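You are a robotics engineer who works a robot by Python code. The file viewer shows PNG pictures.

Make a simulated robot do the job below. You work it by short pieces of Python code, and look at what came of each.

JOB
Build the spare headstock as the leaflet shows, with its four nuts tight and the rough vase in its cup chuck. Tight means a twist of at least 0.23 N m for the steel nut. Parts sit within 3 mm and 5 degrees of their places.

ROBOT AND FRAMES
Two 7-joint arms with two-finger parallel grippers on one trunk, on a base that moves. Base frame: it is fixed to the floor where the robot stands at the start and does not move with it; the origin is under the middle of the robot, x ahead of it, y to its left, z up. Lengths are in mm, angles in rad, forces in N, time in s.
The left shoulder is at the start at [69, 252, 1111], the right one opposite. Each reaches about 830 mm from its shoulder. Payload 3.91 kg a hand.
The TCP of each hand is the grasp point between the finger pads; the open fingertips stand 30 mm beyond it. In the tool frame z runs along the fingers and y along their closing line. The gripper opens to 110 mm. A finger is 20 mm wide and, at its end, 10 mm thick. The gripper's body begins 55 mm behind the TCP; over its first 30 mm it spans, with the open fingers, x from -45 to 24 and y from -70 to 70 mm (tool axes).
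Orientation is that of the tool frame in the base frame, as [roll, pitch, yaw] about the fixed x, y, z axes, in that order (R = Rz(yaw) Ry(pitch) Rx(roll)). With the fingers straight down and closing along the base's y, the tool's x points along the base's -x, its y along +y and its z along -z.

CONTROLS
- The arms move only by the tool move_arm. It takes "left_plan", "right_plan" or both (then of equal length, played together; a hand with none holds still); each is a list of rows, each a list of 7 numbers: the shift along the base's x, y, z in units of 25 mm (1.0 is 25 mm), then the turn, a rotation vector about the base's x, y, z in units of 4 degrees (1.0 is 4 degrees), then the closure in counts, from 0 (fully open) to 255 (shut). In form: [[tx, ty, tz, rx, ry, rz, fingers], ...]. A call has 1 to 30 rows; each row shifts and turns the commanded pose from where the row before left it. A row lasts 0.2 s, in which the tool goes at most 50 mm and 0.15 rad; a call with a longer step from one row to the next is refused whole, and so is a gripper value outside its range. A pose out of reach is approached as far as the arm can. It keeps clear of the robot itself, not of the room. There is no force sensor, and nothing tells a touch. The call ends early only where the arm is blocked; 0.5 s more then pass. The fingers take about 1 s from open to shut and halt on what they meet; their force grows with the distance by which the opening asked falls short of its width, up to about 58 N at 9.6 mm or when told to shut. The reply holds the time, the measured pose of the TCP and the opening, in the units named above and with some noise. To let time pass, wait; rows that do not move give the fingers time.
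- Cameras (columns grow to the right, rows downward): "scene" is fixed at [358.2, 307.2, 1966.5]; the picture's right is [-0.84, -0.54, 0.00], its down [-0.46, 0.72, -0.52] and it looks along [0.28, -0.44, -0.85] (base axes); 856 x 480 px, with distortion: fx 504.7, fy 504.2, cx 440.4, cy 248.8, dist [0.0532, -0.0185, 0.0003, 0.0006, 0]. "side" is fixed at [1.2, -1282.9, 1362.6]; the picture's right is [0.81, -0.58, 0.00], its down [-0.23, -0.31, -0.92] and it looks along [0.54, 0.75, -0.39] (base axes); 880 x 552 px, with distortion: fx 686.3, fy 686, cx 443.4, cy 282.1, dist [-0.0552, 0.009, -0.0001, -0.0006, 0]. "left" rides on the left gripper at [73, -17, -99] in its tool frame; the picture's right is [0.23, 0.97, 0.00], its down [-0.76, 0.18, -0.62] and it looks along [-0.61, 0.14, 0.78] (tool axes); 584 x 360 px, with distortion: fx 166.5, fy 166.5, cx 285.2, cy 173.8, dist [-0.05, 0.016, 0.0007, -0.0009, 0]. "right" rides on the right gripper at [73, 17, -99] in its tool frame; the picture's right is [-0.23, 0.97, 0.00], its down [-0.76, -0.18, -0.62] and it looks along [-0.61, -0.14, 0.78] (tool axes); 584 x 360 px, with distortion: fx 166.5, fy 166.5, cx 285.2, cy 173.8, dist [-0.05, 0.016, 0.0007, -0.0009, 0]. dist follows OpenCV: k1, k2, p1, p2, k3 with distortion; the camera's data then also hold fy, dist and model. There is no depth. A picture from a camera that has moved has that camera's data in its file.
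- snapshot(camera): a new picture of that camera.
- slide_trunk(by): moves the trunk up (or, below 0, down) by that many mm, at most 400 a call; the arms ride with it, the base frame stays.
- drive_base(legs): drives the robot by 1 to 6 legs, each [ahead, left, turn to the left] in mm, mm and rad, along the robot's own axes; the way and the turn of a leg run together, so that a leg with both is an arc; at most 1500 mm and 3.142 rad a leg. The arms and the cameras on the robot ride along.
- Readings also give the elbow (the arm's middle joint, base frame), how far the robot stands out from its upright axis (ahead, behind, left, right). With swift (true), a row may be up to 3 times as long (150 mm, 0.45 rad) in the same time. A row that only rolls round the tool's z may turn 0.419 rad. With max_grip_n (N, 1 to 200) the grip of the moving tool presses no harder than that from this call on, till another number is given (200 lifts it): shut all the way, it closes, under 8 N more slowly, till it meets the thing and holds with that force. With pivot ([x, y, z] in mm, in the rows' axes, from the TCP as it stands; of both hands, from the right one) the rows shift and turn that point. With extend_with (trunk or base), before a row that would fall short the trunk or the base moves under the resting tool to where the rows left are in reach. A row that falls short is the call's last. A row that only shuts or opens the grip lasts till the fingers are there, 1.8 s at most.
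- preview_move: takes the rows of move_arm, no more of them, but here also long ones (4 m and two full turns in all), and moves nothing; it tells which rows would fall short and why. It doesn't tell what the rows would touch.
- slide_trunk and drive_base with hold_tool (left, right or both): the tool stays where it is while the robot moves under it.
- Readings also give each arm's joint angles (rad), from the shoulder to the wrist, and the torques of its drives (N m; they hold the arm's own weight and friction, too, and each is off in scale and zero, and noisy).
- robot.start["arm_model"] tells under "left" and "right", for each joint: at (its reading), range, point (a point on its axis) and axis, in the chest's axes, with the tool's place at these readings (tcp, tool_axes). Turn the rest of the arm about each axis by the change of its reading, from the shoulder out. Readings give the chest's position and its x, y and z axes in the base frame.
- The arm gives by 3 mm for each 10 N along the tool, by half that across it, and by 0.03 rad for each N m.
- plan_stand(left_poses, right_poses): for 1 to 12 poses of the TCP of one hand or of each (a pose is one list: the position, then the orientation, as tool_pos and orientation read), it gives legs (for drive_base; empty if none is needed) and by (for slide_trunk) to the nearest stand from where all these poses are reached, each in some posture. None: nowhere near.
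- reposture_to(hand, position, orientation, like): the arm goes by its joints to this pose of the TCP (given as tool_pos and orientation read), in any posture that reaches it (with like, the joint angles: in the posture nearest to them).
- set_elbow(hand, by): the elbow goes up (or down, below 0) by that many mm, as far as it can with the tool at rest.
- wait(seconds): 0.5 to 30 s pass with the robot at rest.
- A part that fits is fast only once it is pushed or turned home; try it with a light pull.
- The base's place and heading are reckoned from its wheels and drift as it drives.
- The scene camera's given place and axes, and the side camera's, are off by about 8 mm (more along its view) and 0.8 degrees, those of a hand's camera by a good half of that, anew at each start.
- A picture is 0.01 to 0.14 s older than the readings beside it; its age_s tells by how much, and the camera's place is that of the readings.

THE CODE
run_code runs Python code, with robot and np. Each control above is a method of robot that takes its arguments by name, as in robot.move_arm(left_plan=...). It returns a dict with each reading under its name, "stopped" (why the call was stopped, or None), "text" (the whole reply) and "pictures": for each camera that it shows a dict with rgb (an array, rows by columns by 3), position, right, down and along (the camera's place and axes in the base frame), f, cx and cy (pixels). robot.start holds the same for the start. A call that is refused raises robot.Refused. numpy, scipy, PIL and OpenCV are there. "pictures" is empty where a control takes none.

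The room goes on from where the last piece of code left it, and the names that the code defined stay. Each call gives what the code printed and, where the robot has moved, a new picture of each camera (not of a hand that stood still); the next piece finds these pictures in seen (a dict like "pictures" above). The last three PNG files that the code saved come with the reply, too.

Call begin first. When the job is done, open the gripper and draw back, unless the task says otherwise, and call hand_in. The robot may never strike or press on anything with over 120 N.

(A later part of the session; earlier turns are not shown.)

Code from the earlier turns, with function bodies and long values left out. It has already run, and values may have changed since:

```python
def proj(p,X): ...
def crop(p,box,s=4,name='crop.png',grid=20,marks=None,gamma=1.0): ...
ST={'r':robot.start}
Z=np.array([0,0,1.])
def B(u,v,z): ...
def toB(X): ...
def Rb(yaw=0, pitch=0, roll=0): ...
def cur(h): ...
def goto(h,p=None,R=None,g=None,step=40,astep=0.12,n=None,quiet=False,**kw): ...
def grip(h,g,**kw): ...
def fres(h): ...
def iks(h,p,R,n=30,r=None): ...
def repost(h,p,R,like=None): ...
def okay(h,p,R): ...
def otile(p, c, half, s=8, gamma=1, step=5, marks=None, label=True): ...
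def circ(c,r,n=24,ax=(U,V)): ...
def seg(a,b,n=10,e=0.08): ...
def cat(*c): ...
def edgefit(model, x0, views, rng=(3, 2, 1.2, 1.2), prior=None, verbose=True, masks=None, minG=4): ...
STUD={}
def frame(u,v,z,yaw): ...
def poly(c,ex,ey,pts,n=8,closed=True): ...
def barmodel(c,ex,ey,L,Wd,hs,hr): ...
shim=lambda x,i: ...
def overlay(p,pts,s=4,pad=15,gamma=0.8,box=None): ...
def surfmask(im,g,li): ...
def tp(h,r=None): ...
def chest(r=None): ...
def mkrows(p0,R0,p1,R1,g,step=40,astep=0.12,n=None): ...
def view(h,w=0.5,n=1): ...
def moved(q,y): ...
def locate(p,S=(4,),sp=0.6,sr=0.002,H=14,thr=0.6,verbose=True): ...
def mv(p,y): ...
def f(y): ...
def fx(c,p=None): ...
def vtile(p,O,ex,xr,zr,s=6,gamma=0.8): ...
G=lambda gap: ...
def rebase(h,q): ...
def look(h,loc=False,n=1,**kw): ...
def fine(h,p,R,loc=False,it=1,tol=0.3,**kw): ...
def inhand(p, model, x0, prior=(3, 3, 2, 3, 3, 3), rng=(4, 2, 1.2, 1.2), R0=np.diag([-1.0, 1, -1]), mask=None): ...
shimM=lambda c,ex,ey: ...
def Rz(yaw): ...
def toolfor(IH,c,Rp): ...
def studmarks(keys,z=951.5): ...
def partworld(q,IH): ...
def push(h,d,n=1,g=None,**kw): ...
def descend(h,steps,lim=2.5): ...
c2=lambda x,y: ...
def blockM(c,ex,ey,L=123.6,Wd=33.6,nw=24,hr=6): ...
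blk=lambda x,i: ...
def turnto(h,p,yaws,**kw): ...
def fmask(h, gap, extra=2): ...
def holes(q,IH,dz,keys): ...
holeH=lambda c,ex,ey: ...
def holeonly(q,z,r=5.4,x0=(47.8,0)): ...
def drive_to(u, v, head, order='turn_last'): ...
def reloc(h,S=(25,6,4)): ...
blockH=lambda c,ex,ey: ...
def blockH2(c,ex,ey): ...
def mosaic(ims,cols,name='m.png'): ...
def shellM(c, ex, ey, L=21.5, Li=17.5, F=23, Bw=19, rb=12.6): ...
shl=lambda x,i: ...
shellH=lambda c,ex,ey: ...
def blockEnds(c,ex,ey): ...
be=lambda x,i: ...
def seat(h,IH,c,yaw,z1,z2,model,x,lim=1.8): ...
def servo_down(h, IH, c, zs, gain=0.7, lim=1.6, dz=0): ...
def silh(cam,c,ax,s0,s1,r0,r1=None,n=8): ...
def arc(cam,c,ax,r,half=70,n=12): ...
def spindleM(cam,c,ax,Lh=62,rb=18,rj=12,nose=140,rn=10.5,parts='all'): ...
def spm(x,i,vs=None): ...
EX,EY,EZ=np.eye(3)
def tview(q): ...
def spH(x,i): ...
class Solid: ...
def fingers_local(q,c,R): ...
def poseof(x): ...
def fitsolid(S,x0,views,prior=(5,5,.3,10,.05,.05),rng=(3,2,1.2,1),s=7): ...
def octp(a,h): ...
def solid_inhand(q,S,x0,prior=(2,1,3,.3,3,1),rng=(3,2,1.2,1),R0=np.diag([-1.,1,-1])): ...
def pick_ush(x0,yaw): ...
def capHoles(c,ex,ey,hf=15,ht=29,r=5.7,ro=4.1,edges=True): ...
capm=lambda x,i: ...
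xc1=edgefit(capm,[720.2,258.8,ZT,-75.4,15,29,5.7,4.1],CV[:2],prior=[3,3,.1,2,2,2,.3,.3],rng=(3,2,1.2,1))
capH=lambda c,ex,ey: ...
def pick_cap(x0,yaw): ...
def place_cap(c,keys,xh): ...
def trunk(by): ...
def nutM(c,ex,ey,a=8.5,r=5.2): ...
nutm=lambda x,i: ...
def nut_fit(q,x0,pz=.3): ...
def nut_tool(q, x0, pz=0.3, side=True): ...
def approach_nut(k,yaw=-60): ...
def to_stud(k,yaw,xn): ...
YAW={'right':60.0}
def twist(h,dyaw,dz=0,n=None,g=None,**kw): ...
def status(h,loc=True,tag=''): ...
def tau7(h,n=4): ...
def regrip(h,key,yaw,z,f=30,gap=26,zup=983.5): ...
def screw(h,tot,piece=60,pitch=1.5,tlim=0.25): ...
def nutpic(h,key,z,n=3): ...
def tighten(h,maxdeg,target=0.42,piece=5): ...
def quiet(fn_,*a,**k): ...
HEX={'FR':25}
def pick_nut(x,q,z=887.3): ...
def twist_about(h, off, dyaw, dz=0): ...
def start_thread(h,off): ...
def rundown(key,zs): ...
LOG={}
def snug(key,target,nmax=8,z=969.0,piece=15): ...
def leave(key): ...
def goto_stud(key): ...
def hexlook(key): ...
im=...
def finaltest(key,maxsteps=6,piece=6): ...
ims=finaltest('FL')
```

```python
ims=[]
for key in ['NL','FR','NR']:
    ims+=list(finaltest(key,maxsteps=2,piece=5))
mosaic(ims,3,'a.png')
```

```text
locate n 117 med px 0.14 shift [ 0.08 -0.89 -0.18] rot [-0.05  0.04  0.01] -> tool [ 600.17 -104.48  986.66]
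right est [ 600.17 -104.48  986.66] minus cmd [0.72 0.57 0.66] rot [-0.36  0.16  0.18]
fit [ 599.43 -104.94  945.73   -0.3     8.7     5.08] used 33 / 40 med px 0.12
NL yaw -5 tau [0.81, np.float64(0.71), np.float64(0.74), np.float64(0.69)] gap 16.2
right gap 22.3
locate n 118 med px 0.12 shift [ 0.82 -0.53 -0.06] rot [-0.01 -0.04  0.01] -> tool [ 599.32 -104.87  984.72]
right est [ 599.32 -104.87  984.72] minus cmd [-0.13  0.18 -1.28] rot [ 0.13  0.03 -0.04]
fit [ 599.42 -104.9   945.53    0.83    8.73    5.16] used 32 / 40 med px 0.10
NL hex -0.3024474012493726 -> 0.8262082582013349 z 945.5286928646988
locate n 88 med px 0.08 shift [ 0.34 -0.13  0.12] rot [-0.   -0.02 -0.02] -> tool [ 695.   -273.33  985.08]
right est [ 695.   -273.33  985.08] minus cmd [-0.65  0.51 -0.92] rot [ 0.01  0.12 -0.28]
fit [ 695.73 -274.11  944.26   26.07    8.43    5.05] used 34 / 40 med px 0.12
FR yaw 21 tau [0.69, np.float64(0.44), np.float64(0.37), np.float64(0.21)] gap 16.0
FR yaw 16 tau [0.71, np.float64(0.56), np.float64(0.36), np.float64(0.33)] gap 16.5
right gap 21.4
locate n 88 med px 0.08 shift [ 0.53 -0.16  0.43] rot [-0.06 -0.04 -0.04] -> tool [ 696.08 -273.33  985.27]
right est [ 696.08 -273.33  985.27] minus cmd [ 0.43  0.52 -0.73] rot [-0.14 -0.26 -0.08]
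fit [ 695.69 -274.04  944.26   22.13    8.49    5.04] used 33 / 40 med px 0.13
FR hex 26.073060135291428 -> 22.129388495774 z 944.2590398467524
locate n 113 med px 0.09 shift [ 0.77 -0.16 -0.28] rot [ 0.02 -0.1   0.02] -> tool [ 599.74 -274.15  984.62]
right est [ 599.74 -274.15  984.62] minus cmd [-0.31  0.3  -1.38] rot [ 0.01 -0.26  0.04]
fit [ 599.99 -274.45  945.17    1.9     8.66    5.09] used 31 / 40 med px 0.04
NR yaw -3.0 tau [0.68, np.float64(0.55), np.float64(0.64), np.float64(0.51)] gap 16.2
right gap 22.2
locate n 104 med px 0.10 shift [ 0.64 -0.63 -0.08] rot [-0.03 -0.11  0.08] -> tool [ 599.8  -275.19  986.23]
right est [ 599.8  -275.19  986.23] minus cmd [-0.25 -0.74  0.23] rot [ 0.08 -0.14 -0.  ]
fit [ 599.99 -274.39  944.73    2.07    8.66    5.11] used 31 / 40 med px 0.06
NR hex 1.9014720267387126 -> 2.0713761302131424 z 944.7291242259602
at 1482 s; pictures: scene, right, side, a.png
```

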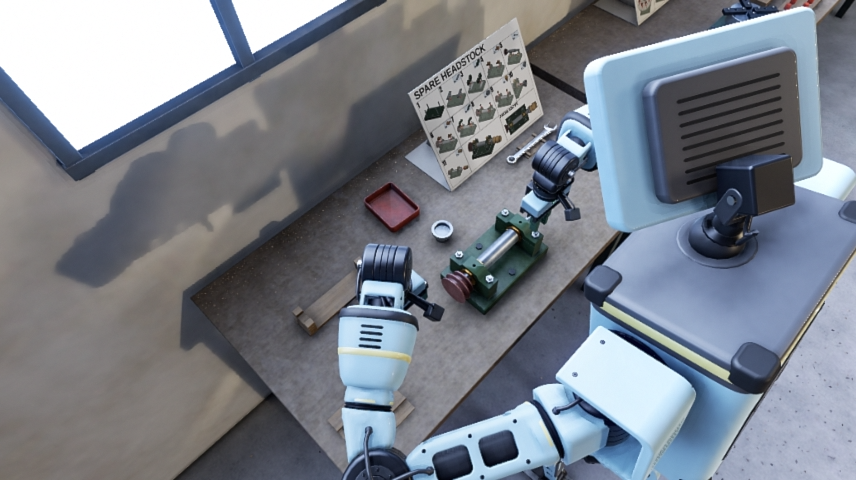

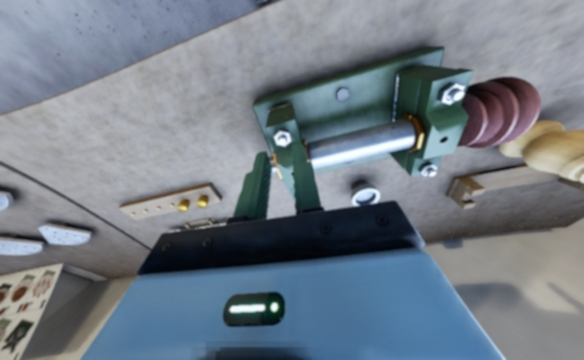

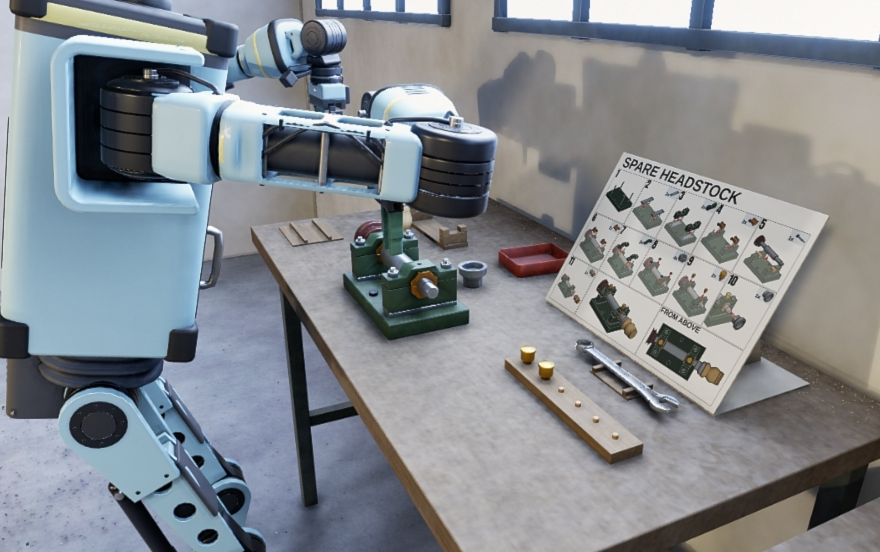

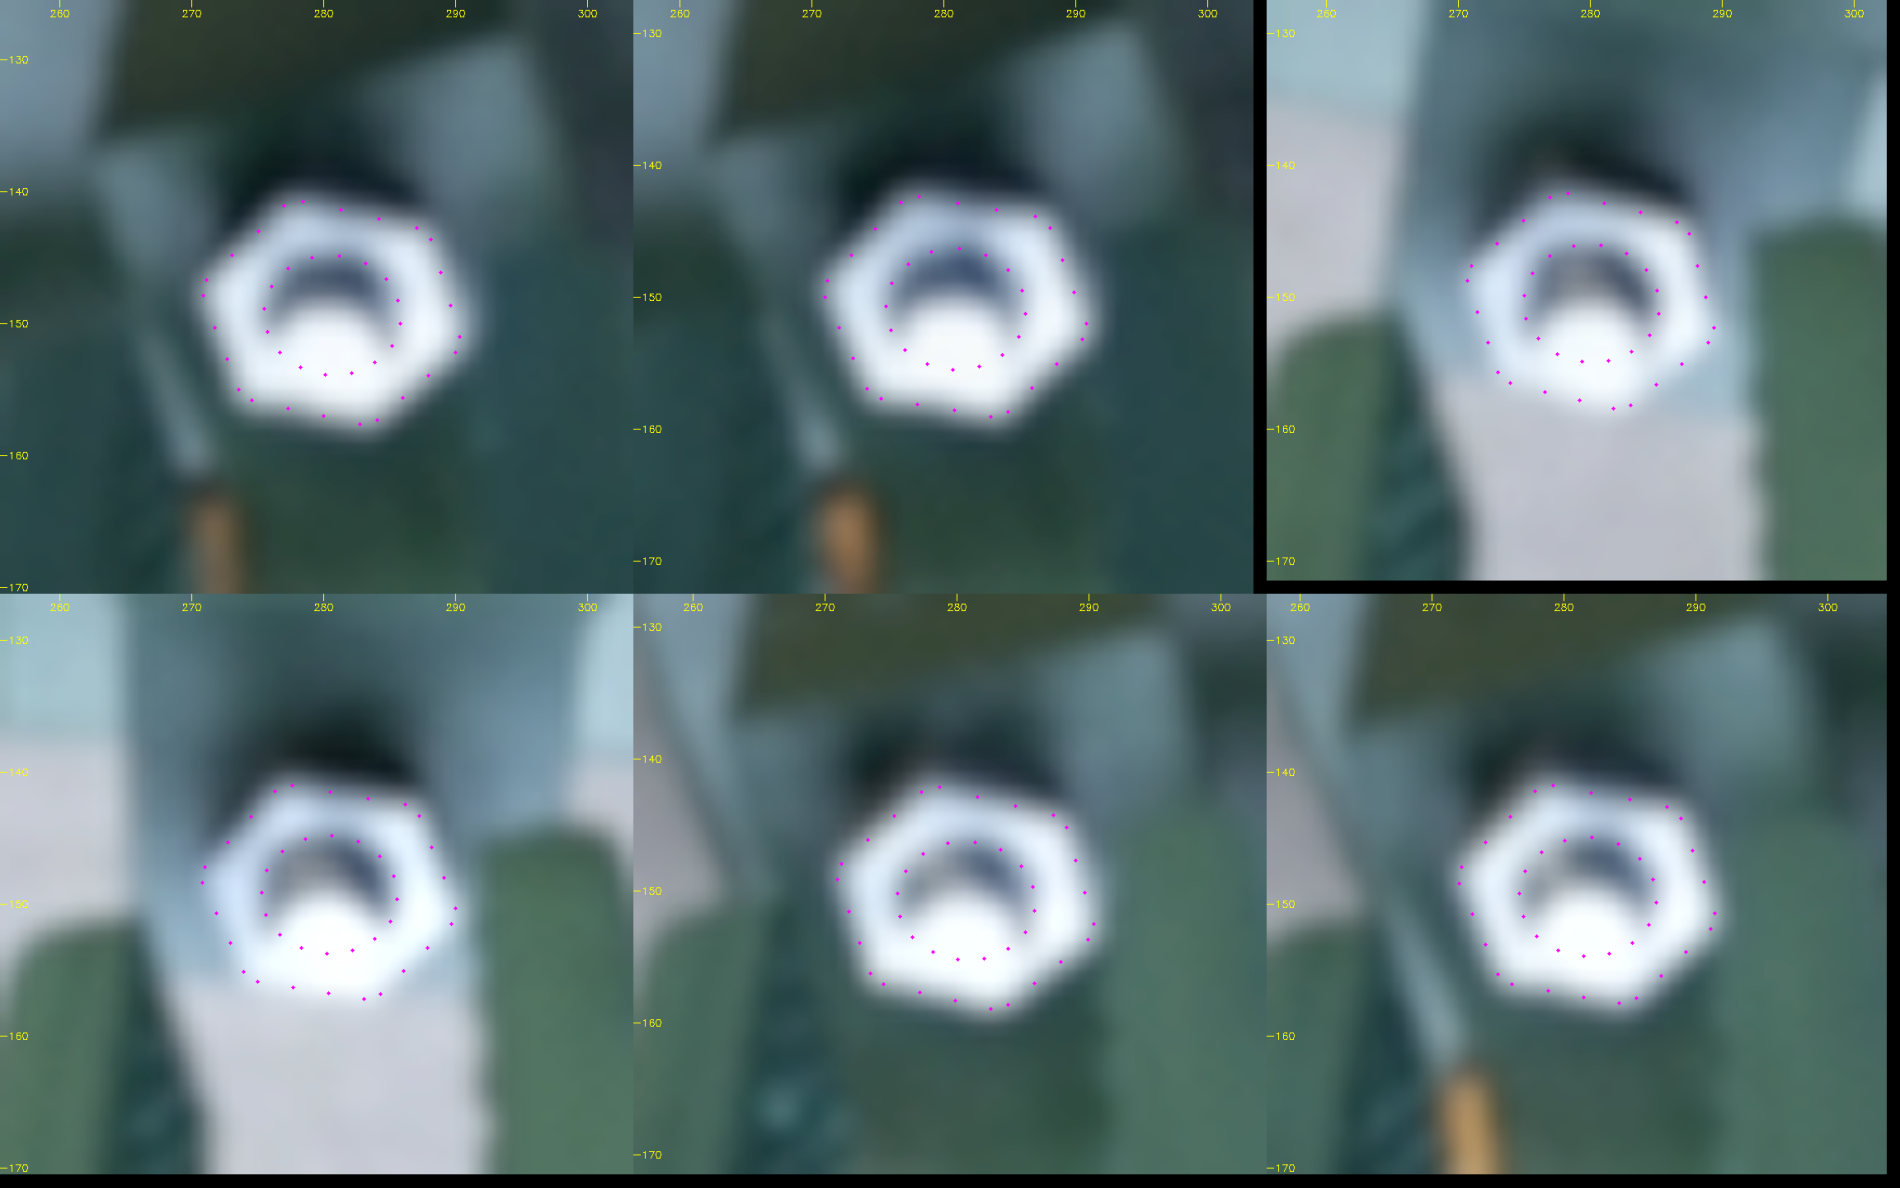

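```python
h='right'
goto(h,B(700,-480,1010),Rb(0),g=G(50),step=35,quiet=True)
OV=[]
for (p,R) in [(B(728.5,-494,935),Rb(0)),(B(728.5,-494,935),Rb(-90)),(B(700,-494,935),Rb(0,35))]:
    if not okay(h,p,R): print('no',toB(p));continue
    goto(h,p,R,quiet=True,step=25);q=look(h,True,n=3);OV.append(q)
ims=[]
for q in OV:
    c=proj(q,B(728.5,-494,868)[None])[0]
    ims.append(crop(q,(int(c[0]-25),int(c[1]-25),int(c[0]+25),int(c[1]+25)),12,'t.png'))
print([type(i) for i in ims])
```

```text
locate n 87 med px 0.12 shift [-0.04  0.89 -1.02] rot [-0.16 -0.06 -0.13] -> tool [ 727.99 -493.39  935.76]
right est [ 727.99 -493.39  935.76] minus cmd [-0.51  0.61  0.76] rot [0.17 0.07 0.01]
locate n 100 med px 0.13 shift [-0.41  0.52 -0.08] rot [ 0.09  0.01 -0.09] -> tool [ 728.26 -493.55  935.72]
right est [ 728.26 -493.55  935.72] minus cmd [-0.24  0.45  0.72] rot [ 0.24 -0.08  0.06]
locate n 77 med px 0.24 shift [0.92 1.15 0.13] rot [ 0.02 -0.06 -0.12] -> tool [ 700.6  -494.08  935.32]
right est [ 700.6  -494.08  935.32] minus cmd [ 0.6  -0.08  0.32] rot [0.33 0.04 0.09]
[<class 'numpy.ndarray'>, <class 'numpy.ndarray'>, <class 'numpy.ndarray'>]
at 1493 s; pictures: scene, right, side, t.png
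```

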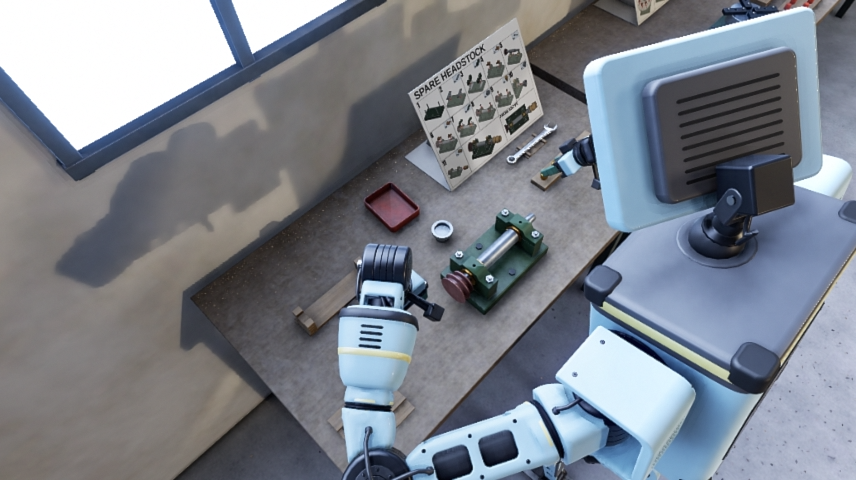

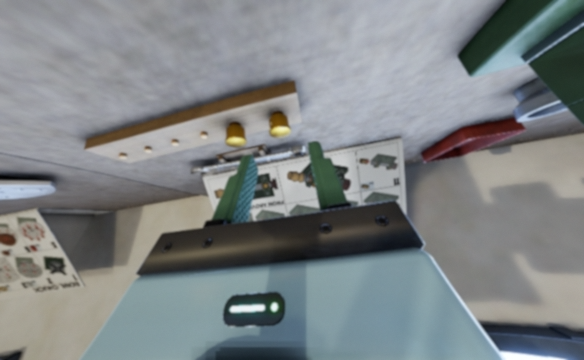

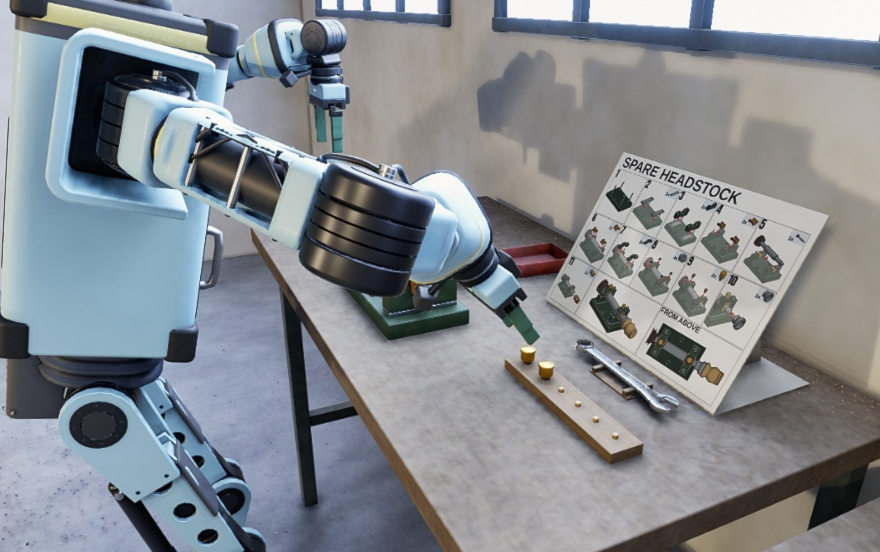

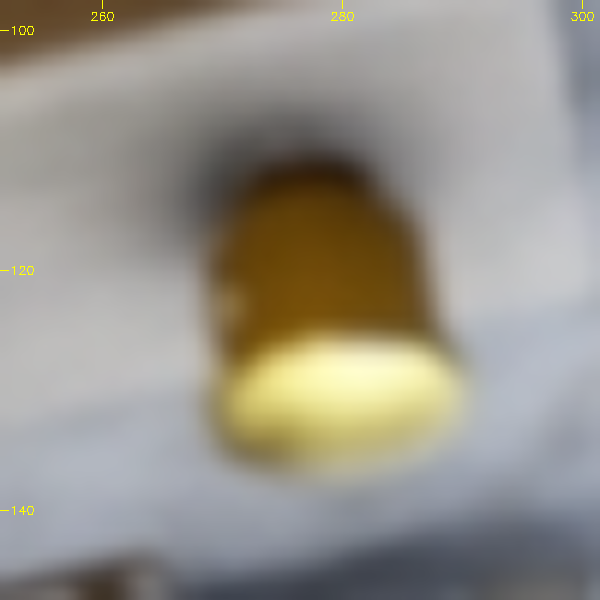

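```python
def axtile(p,c,half,zr,s):
    # vertical plane through c facing the camera
    w=p['position']-c;w[2]=0;w/=np.linalg.norm(w);ex=np.cross(Z,w)
    return vtile(p,np.array([c[0],c[1],0]),ex,(-half,half),zr,s)
S=fx('side')
c=B(728.5,-494,868)
ims=[axtile(OV[2],c,22,(845,895),10),axtile(S,c,22,(845,895),10),axtile(S,B(728.5,-544,868),22,(845,895),10),otile(OV[0],(728.5,-494,878),22,10),otile(OV[1],(728.5,-494,878),22,10)]
mosaic(ims,3,'a.png')
```

```text
at 1493 s; pictures: a.png
```

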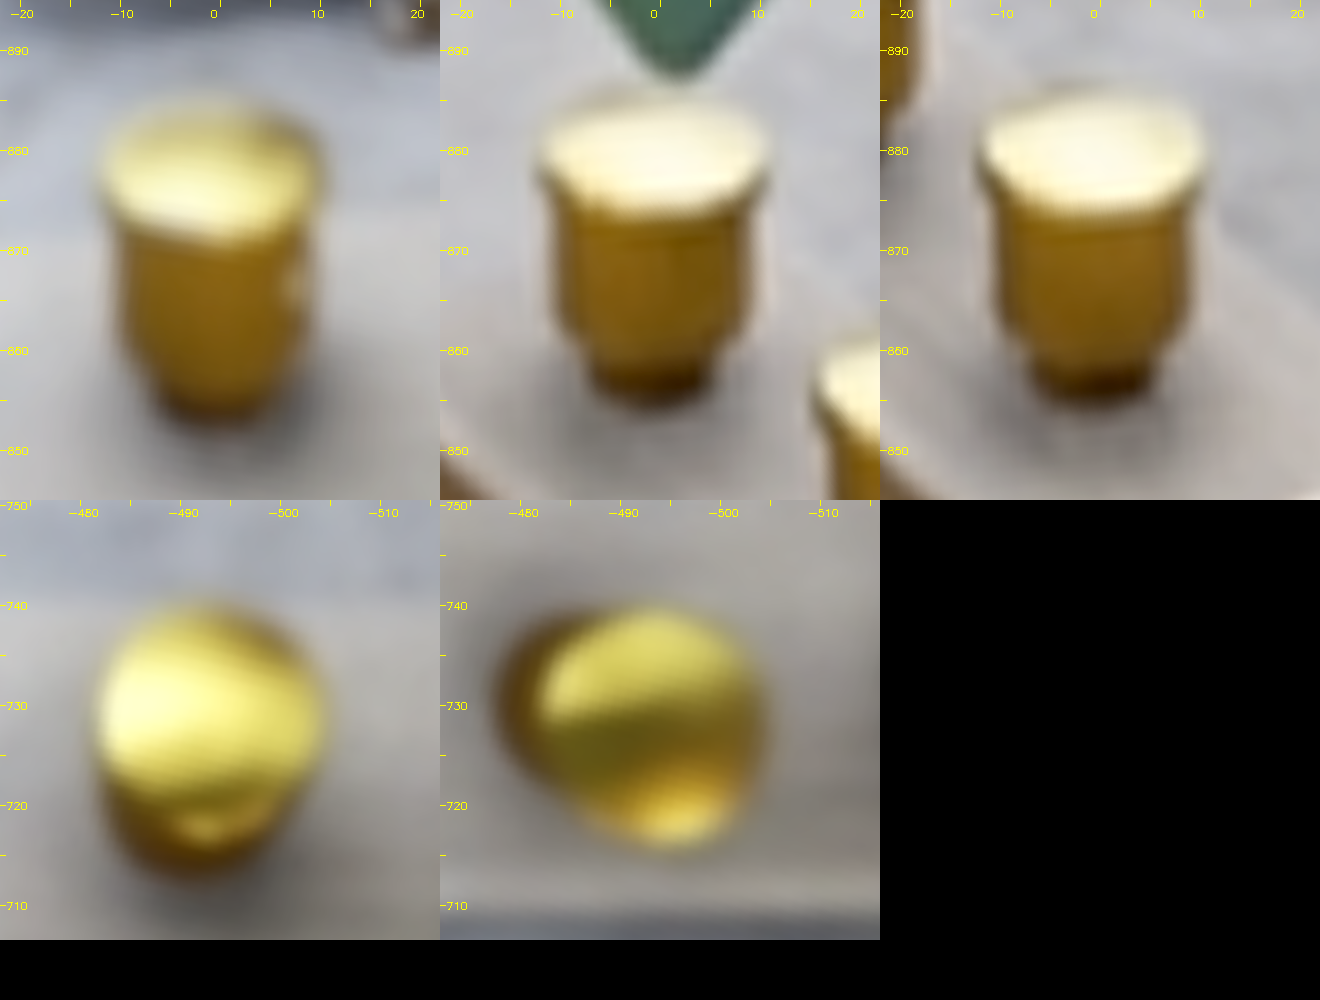

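```python
def oilM(x,cam,ax=Z):
    # x: u,v,z lid, r lid, r cup
    c=B(x[0],x[1],x[2])
    return cat(circ(c,x[3],28),silh(cam,c,ax,-5,-14,x[4],n=4))
xo=edgefit(lambda x,i:oilM(x,OV[i]['position']),[728.2,-493.5,878,11.2,10],OV,prior=[3,3,2,1,1],rng=(2,1.2,1))
ims=[overlay(q,oilM(xo,q['position'])[0],18,12) for q in OV]
goto(h,B(xo[0],xo[1],935),Rb(-90),g=G(40),quiet=True)
q=fine(h,B(xo[0],xo[1],918),Rb(-90),loc=True)
xo2=edgefit(lambda x,i:oilM(x,q['position']),xo,[q],prior=[3,3,.2,.2,.2],rng=(2,1.2,1))
ims.append(overlay(q,oilM(xo2,q['position'])[0],18,12));mosaic(ims,4,'a.png')
```

```text
fit [ 728.01 -493.42  878.91   11.08   10.18] used 104 / 108 med px 0.28
locate n 92 med px 0.16 shift [ 0.55  1.39 -0.23] rot [ 0.12  0.02 -0.11] -> tool [ 728.05 -491.95  918.71]
right est [ 728.05 -491.95  918.71] minus cmd [0.04 1.47 0.71] rot [ 0.37 -0.28 -0.24]
locate n 88 med px 0.12 shift [-0.66  1.46  0.56] rot [ 0.19  0.04 -0.16] -> tool [ 728.13 -493.54  918.01]
right est [ 728.13 -493.54  918.01] minus cmd [ 0.13 -0.12  0.01] rot [0.05 0.12 0.22]
fit [ 727.92 -493.07  878.9    11.09   10.  ] used 36 / 36 med px 0.25
at 1499 s; pictures: scene, right, side, a.png
```

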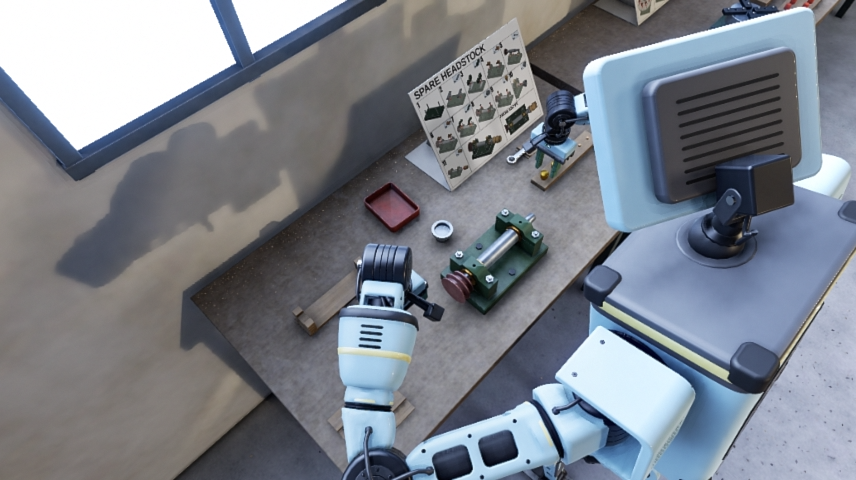

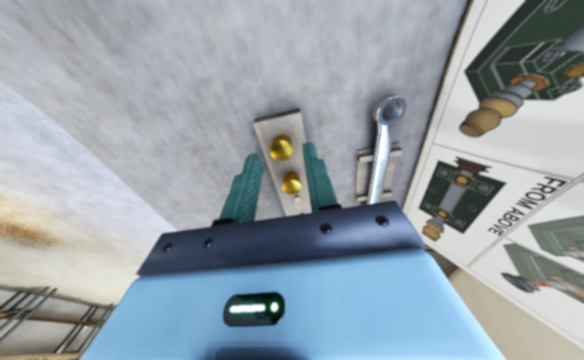

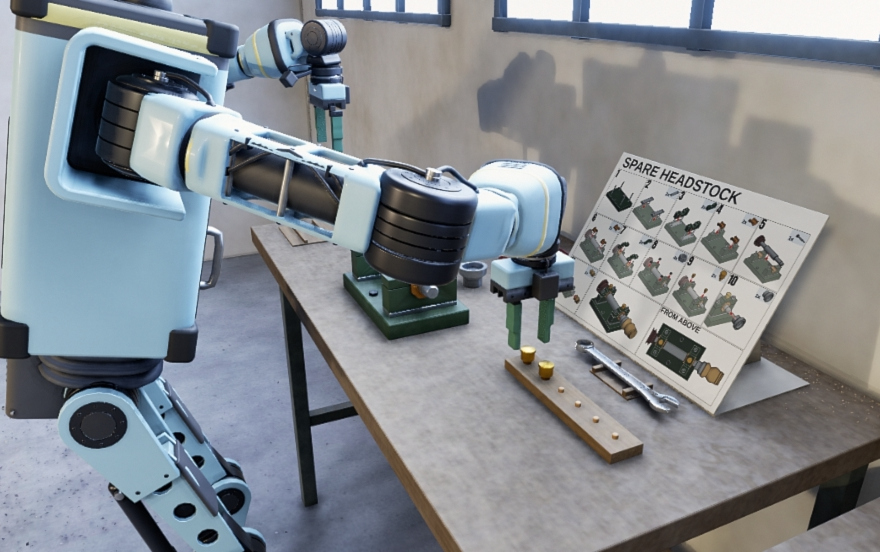

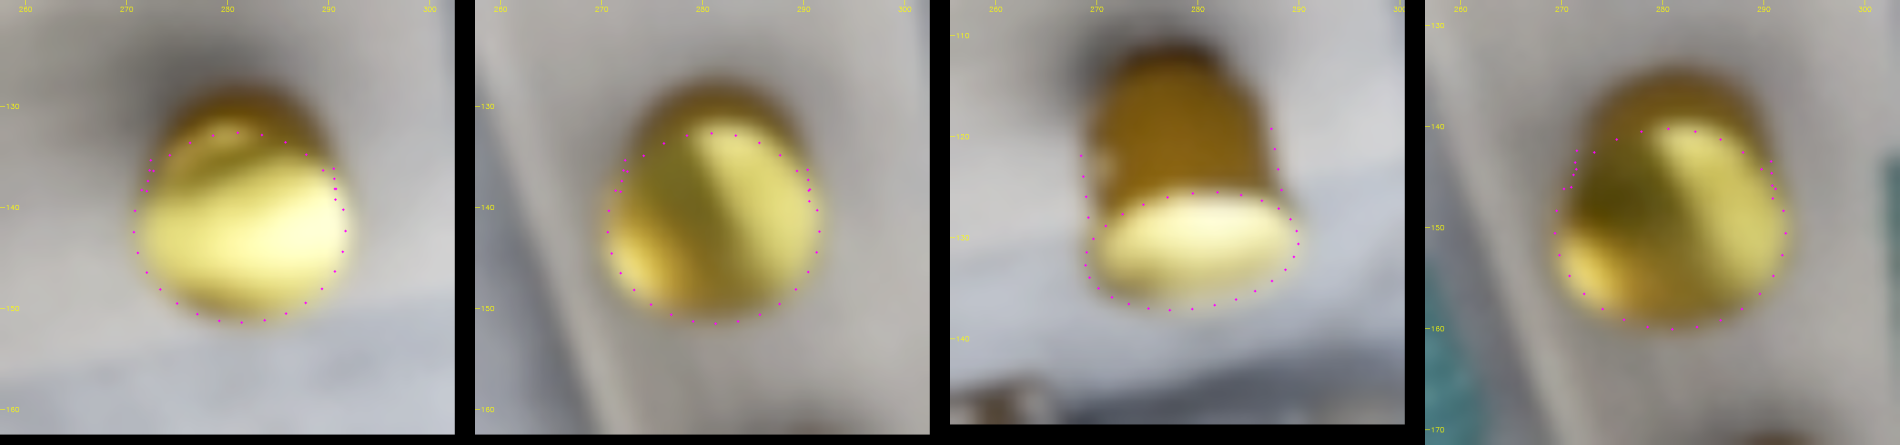

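```python
def oil_tool(q,x0,pz=.3):
    t=tview(q);cam=t['position']
    def m(x,i):
        return cat(circ(np.array(x[:3]),11.1,28,ax=(EX,EY)))
    x=edgefit(m,x0,[t],prior=[3,2,pz],rng=(2,1.2,1),masks=[fmask('right',q['gap'],1)[0]]);return x,overlay(t,m(x,0)[0],20,12)
def pick_oiler(xo):
    h='right'
    q=fine(h,B(xo[0],xo[1],893),Rb(-90),loc=True,step=10)
    d=q['tool'][1].T@(B(*xo[:3])-q['tool'][0]);print('lid in tool',d)
    x0,im0=oil_tool(q,d)
    grip(h,255,max_grip_n=35);q=look(h,True)
    x1,im1=oil_tool(q,x0)
    for s in (3,4,5,8): push(h,Z*s)
    goto(h,cur(h)[0]+Z*30,step=10,quiet=True);q=look(h,True)
    x2,im2=oil_tool(q,x1)
    S=fx('side');c=q['tool'][0]
    im3=axtile(S,c,25,(c[2]-65,c[2]-5),8)
    mosaic([im0,im1,im2,im3],4,'a.png');return x2
xl=pick_oiler([727.95,-493.2,878.9])
```

```text
locate n 74 med px 0.20 shift [ 0.16  1.7  -0.29] rot [ 0.1   0.03 -0.12] -> tool [ 727.9  -493.05  893.27]
right est [ 727.9  -493.05  893.27] minus cmd [-0.05  0.15  0.27] rot [-0.05  0.1   0.28]
locate n 72 med px 0.17 shift [0.03 1.06 0.09] rot [ 0.07  0.08 -0.07] -> tool [ 728.31 -493.54  893.19]
right est [ 728.31 -493.54  893.19] minus cmd [ 0.36 -0.34  0.19] rot [-0.3  -0.11 -0.15]
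lid in tool [ 0.41 -0.39 14.29]
fit [ 1.01 -0.36 14.15] used 27 / 28 med px 0.19
right gap 21.3
code11:16: RuntimeWarning: overflow encountered in cast
  uv=proj(p,X.reshape(-1,3)).reshape(len(us),len(vs),2).astype(np.float32)
locate n 73 med px 0.15 shift [0.09 0.95 0.11] rot [ 0.1   0.08 -0.05] -> tool [ 728.4  -493.54  893.22]
right est [ 728.4  -493.54  893.22] minus cmd [ 0.45 -0.34  0.22] rot [-0.27 -0.11 -0.14]
fit [ 1.11  0.57 14.08] used 10 / 28 med px 0.11
 at [ 728.29 -494.48  895.6 ] lag [ 0.34 -1.28 -0.4 ] rot [-0.4  -0.21 -0.06] gap 21.0 tau [17.18, 2.99, 7.05, 2.37, 0.0, 0.12, 0.02]
 at [ 728.06 -495.44  900.  ] lag [ 0.11 -2.24 -0.  ] rot [-0.4  -0.21 -0.06] gap 21.0 tau [17.47, 2.7, 7.28, 2.88, 0.02, 0.19, -0.05]
 at [ 728.55 -495.35  904.2 ] lag [ 0.6  -2.15 -0.8 ] rot [-0.34 -0.15 -0.12] gap 21.0 tau [17.04, 2.36, 7.23, 2.31, 0.04, 0.18, -0.1]
 at [ 727.96 -495.46  914.  ] lag [ 0.01 -2.26  1.  ] rot [-0.4  -0.26 -0.  ] gap 21.0 tau [17.17, 2.14, 7.42, 2.24, -0.02, 0.12, 0.0]
locate n 101 med px 0.13 shift [-0.26  1.54  0.05] rot [ 0.14  0.07 -0.14] -> tool [ 728.06 -493.47  942.65]
right est [ 728.06 -493.47  942.65] minus cmd [ 0.11 -0.27 -0.35] rot [-0.22 -0.16 -0.16]
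fit [ 0.82  1.22 14.07] used 11 / 28 med px 0.16
at 1507 s; pictures: scene, right, side, a.png
```

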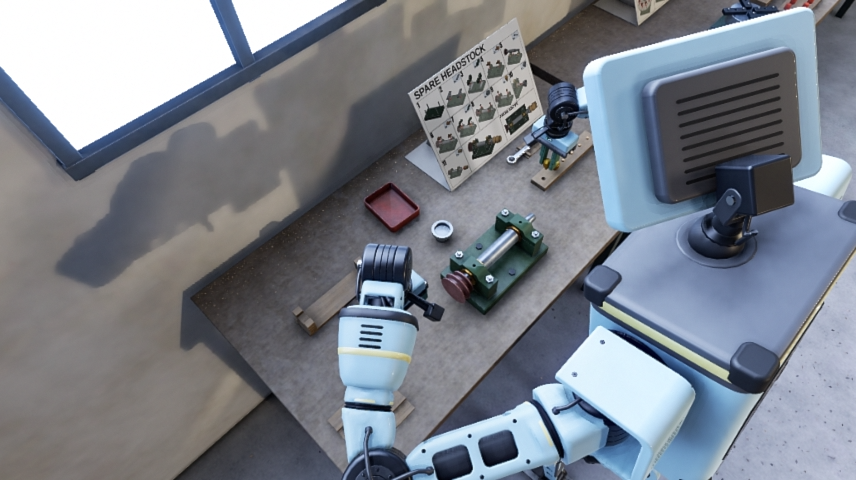

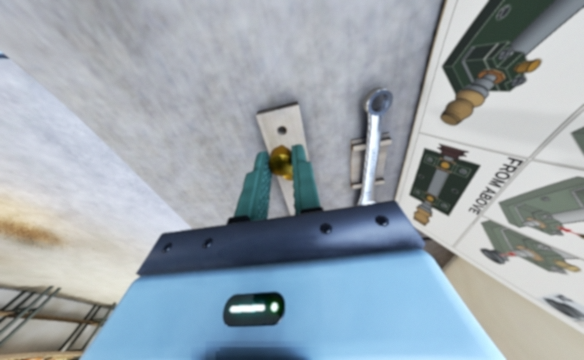

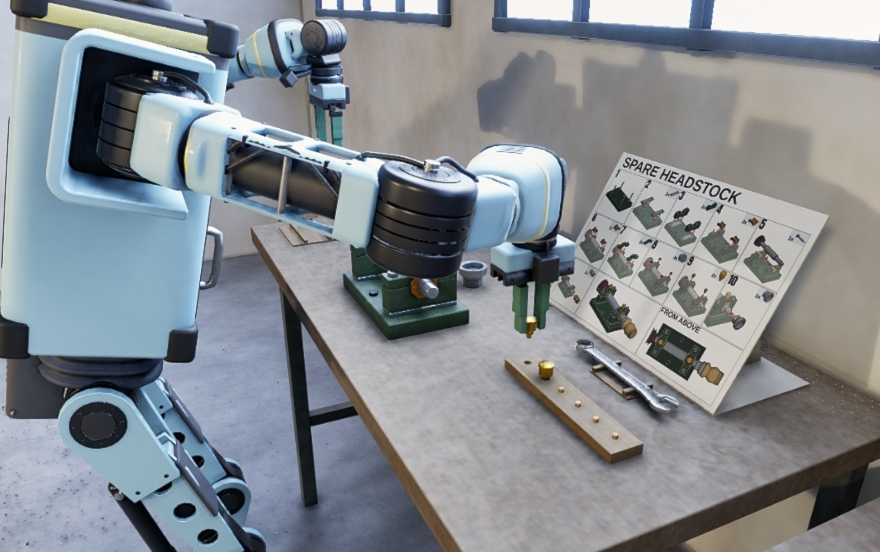

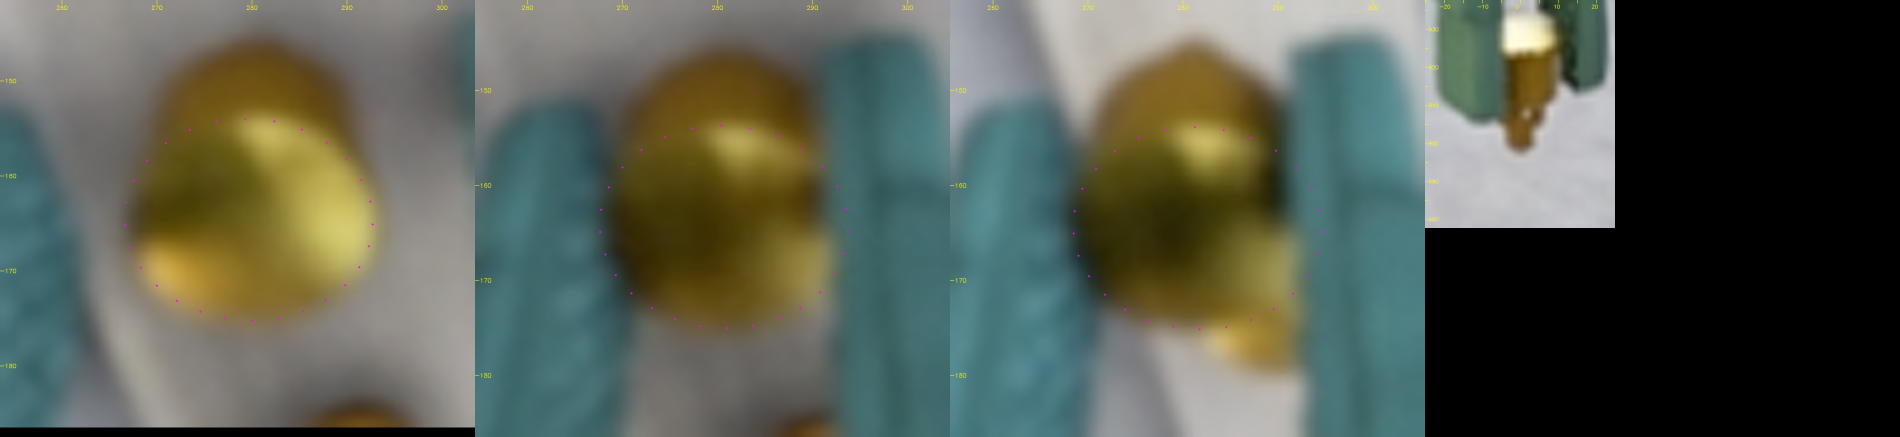

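```python
q=look(h,True,n=3);t=tview(q)
def oil_over(t,c,zt=31.):
    cam=t['position'];ax=EZ
    return cat(circ(c,11.1,28,ax=(EX,EY)),circ(c+ax*15.5,10,28,ax=(EX,EY)),circ(c+ax*zt,3.4,12,ax=(EX,EY)))[0]
im=overlay(t,oil_over(t,np.array([0.9,0.3,14.1])),22,18)
S=fx('side');c=q['tool'][0]
im3=axtile(S,c,25,(c[2]-60,c[2]-5),14)
mosaic([im,im3],2,'a.png')
print(xc1)
```

```text
locate n 102 med px 0.13 shift [-0.24  1.57  0.01] rot [ 0.14  0.09 -0.15] -> tool [ 728.08 -493.45  942.5 ]
right est [ 728.08 -493.45  942.5 ] minus cmd [ 0.13 -0.25 -0.5 ] rot [-0.21 -0.14 -0.16]
[720.09 258.78 840.74 -75.26  16.12  29.07   5.6    3.81]
at 1507 s; pictures: scene, side, a.png
```

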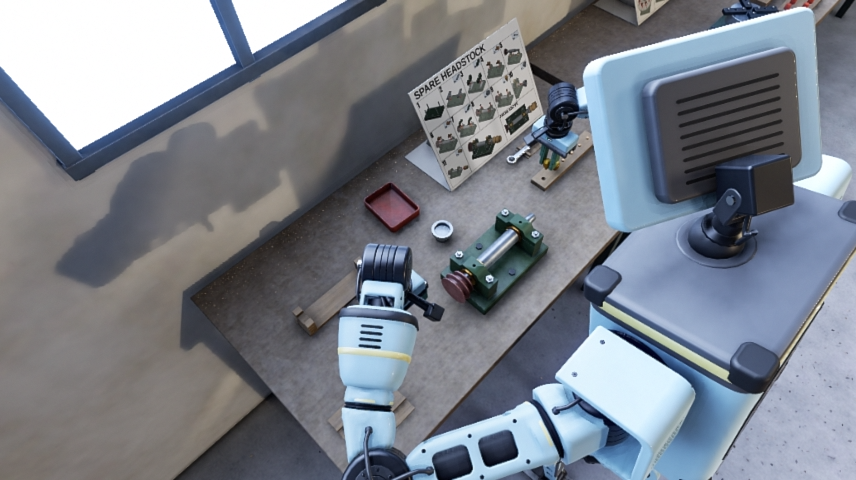

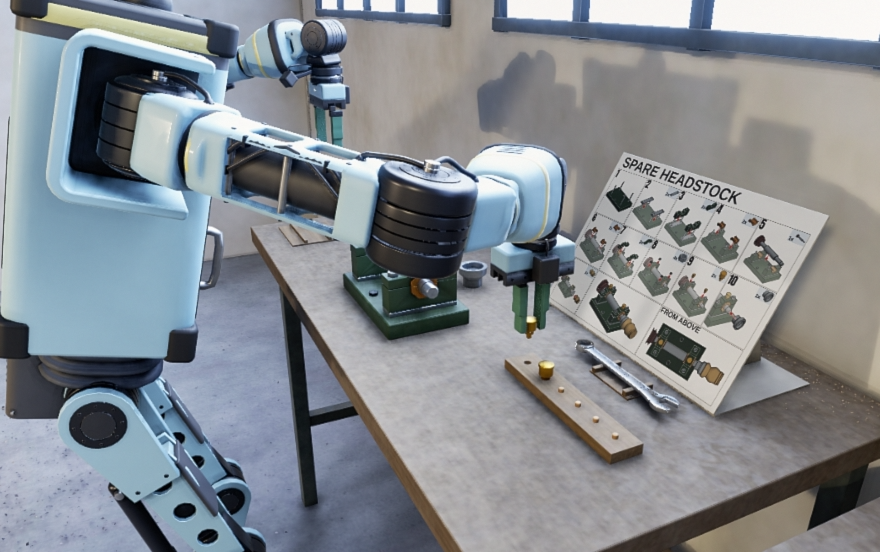

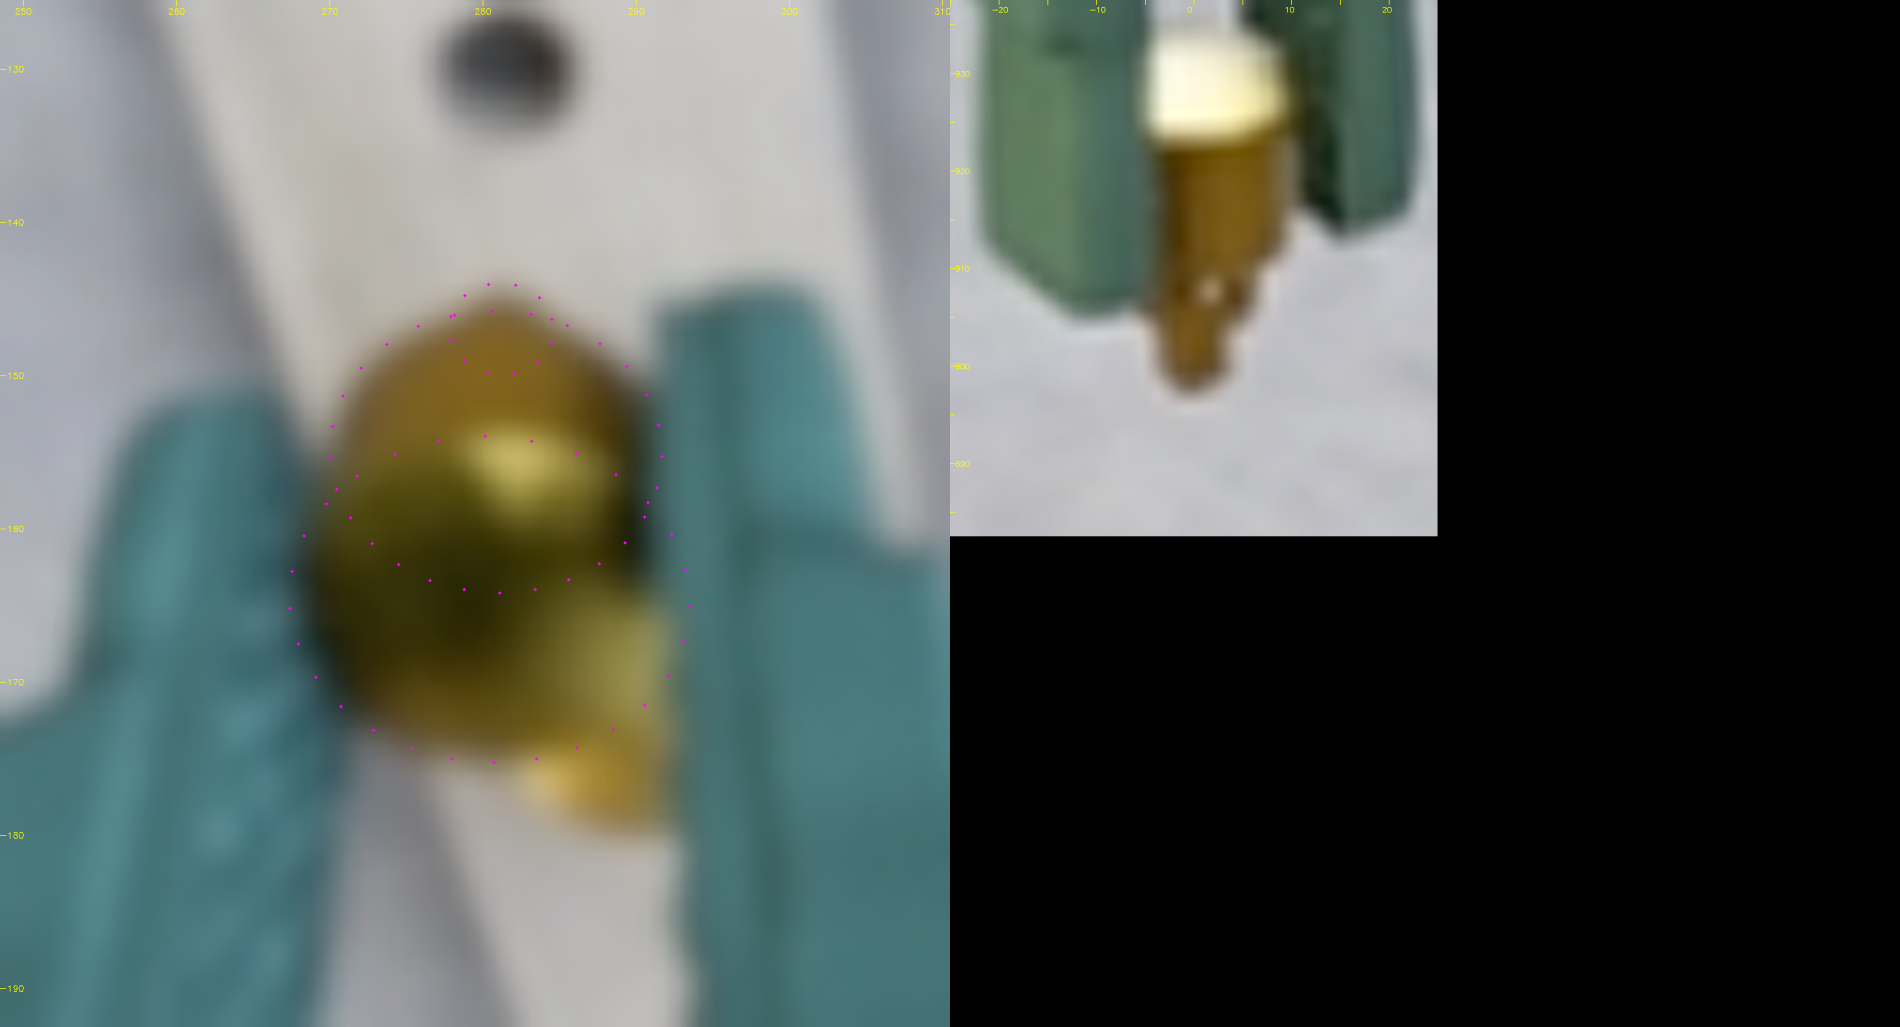

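```python
def holefit(views,c0,pz=1.0):
    x=edgefit(lambda x,i:circ(B(*x[:3]),x[3],20),[*c0,3.85],views,prior=[3,3,pz,.3],rng=(2,1.2,1))
    return x,[overlay(v,circ(B(*x[:3]),x[3],20)[0],20,12) for v in views]
def over_hole(c):
    h='right';V_=[]
    goto(h,B(700,-480,1030),step=18,quiet=True)
    goto(h,B(*c,1030),Rb(0),step=20,astep=0.1,quiet=True)
    goto(h,B(*c,1015),step=10,quiet=True);V_.append(look(h,True,n=3))
    goto(h,B(*c,1015),Rb(-180),astep=0.12,n=27,quiet=True) if False else None
    goto(h,B(*c,1015),Rb(-90),astep=0.1,quiet=True);V_.append(look(h,True,n=3));YAW[h]=-90
    x,ims=holefit(V_,[*c,950]);return x,V_,ims
xh,HV,ims=over_hole((647.6,-104.7))
t=tview(HV[-1]);ims.append(overlay(t,oil_over(t,np.array([0.9,0.3,14.1])),22,12));mosaic(ims,3,'a.png')
```

```text
locate n 85 med px 0.09 shift [ 0.78 -0.23 -0.  ] rot [ 0.01 -0.07 -0.03] -> tool [ 648.29 -107.25 1015.1 ]
right est [ 648.29 -107.25 1015.1 ] minus cmd [ 0.69 -2.55  0.1 ] rot [-0.01 -0.38 -0.35]
locate n 84 med px 0.11 shift [ 0.41 -0.31  0.39] rot [ 0.01 -0.01 -0.03] -> tool [ 649.2  -106.68 1015.28]
right est [ 649.2  -106.68 1015.28] minus cmd [ 1.6  -1.98  0.28] rot [-0.28 -0.02  0.03]
fit [ 646.91 -103.59  949.71    3.13] used 40 / 40 med px 0.11
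at 1518 s; pictures: scene, right, side, a.png
```

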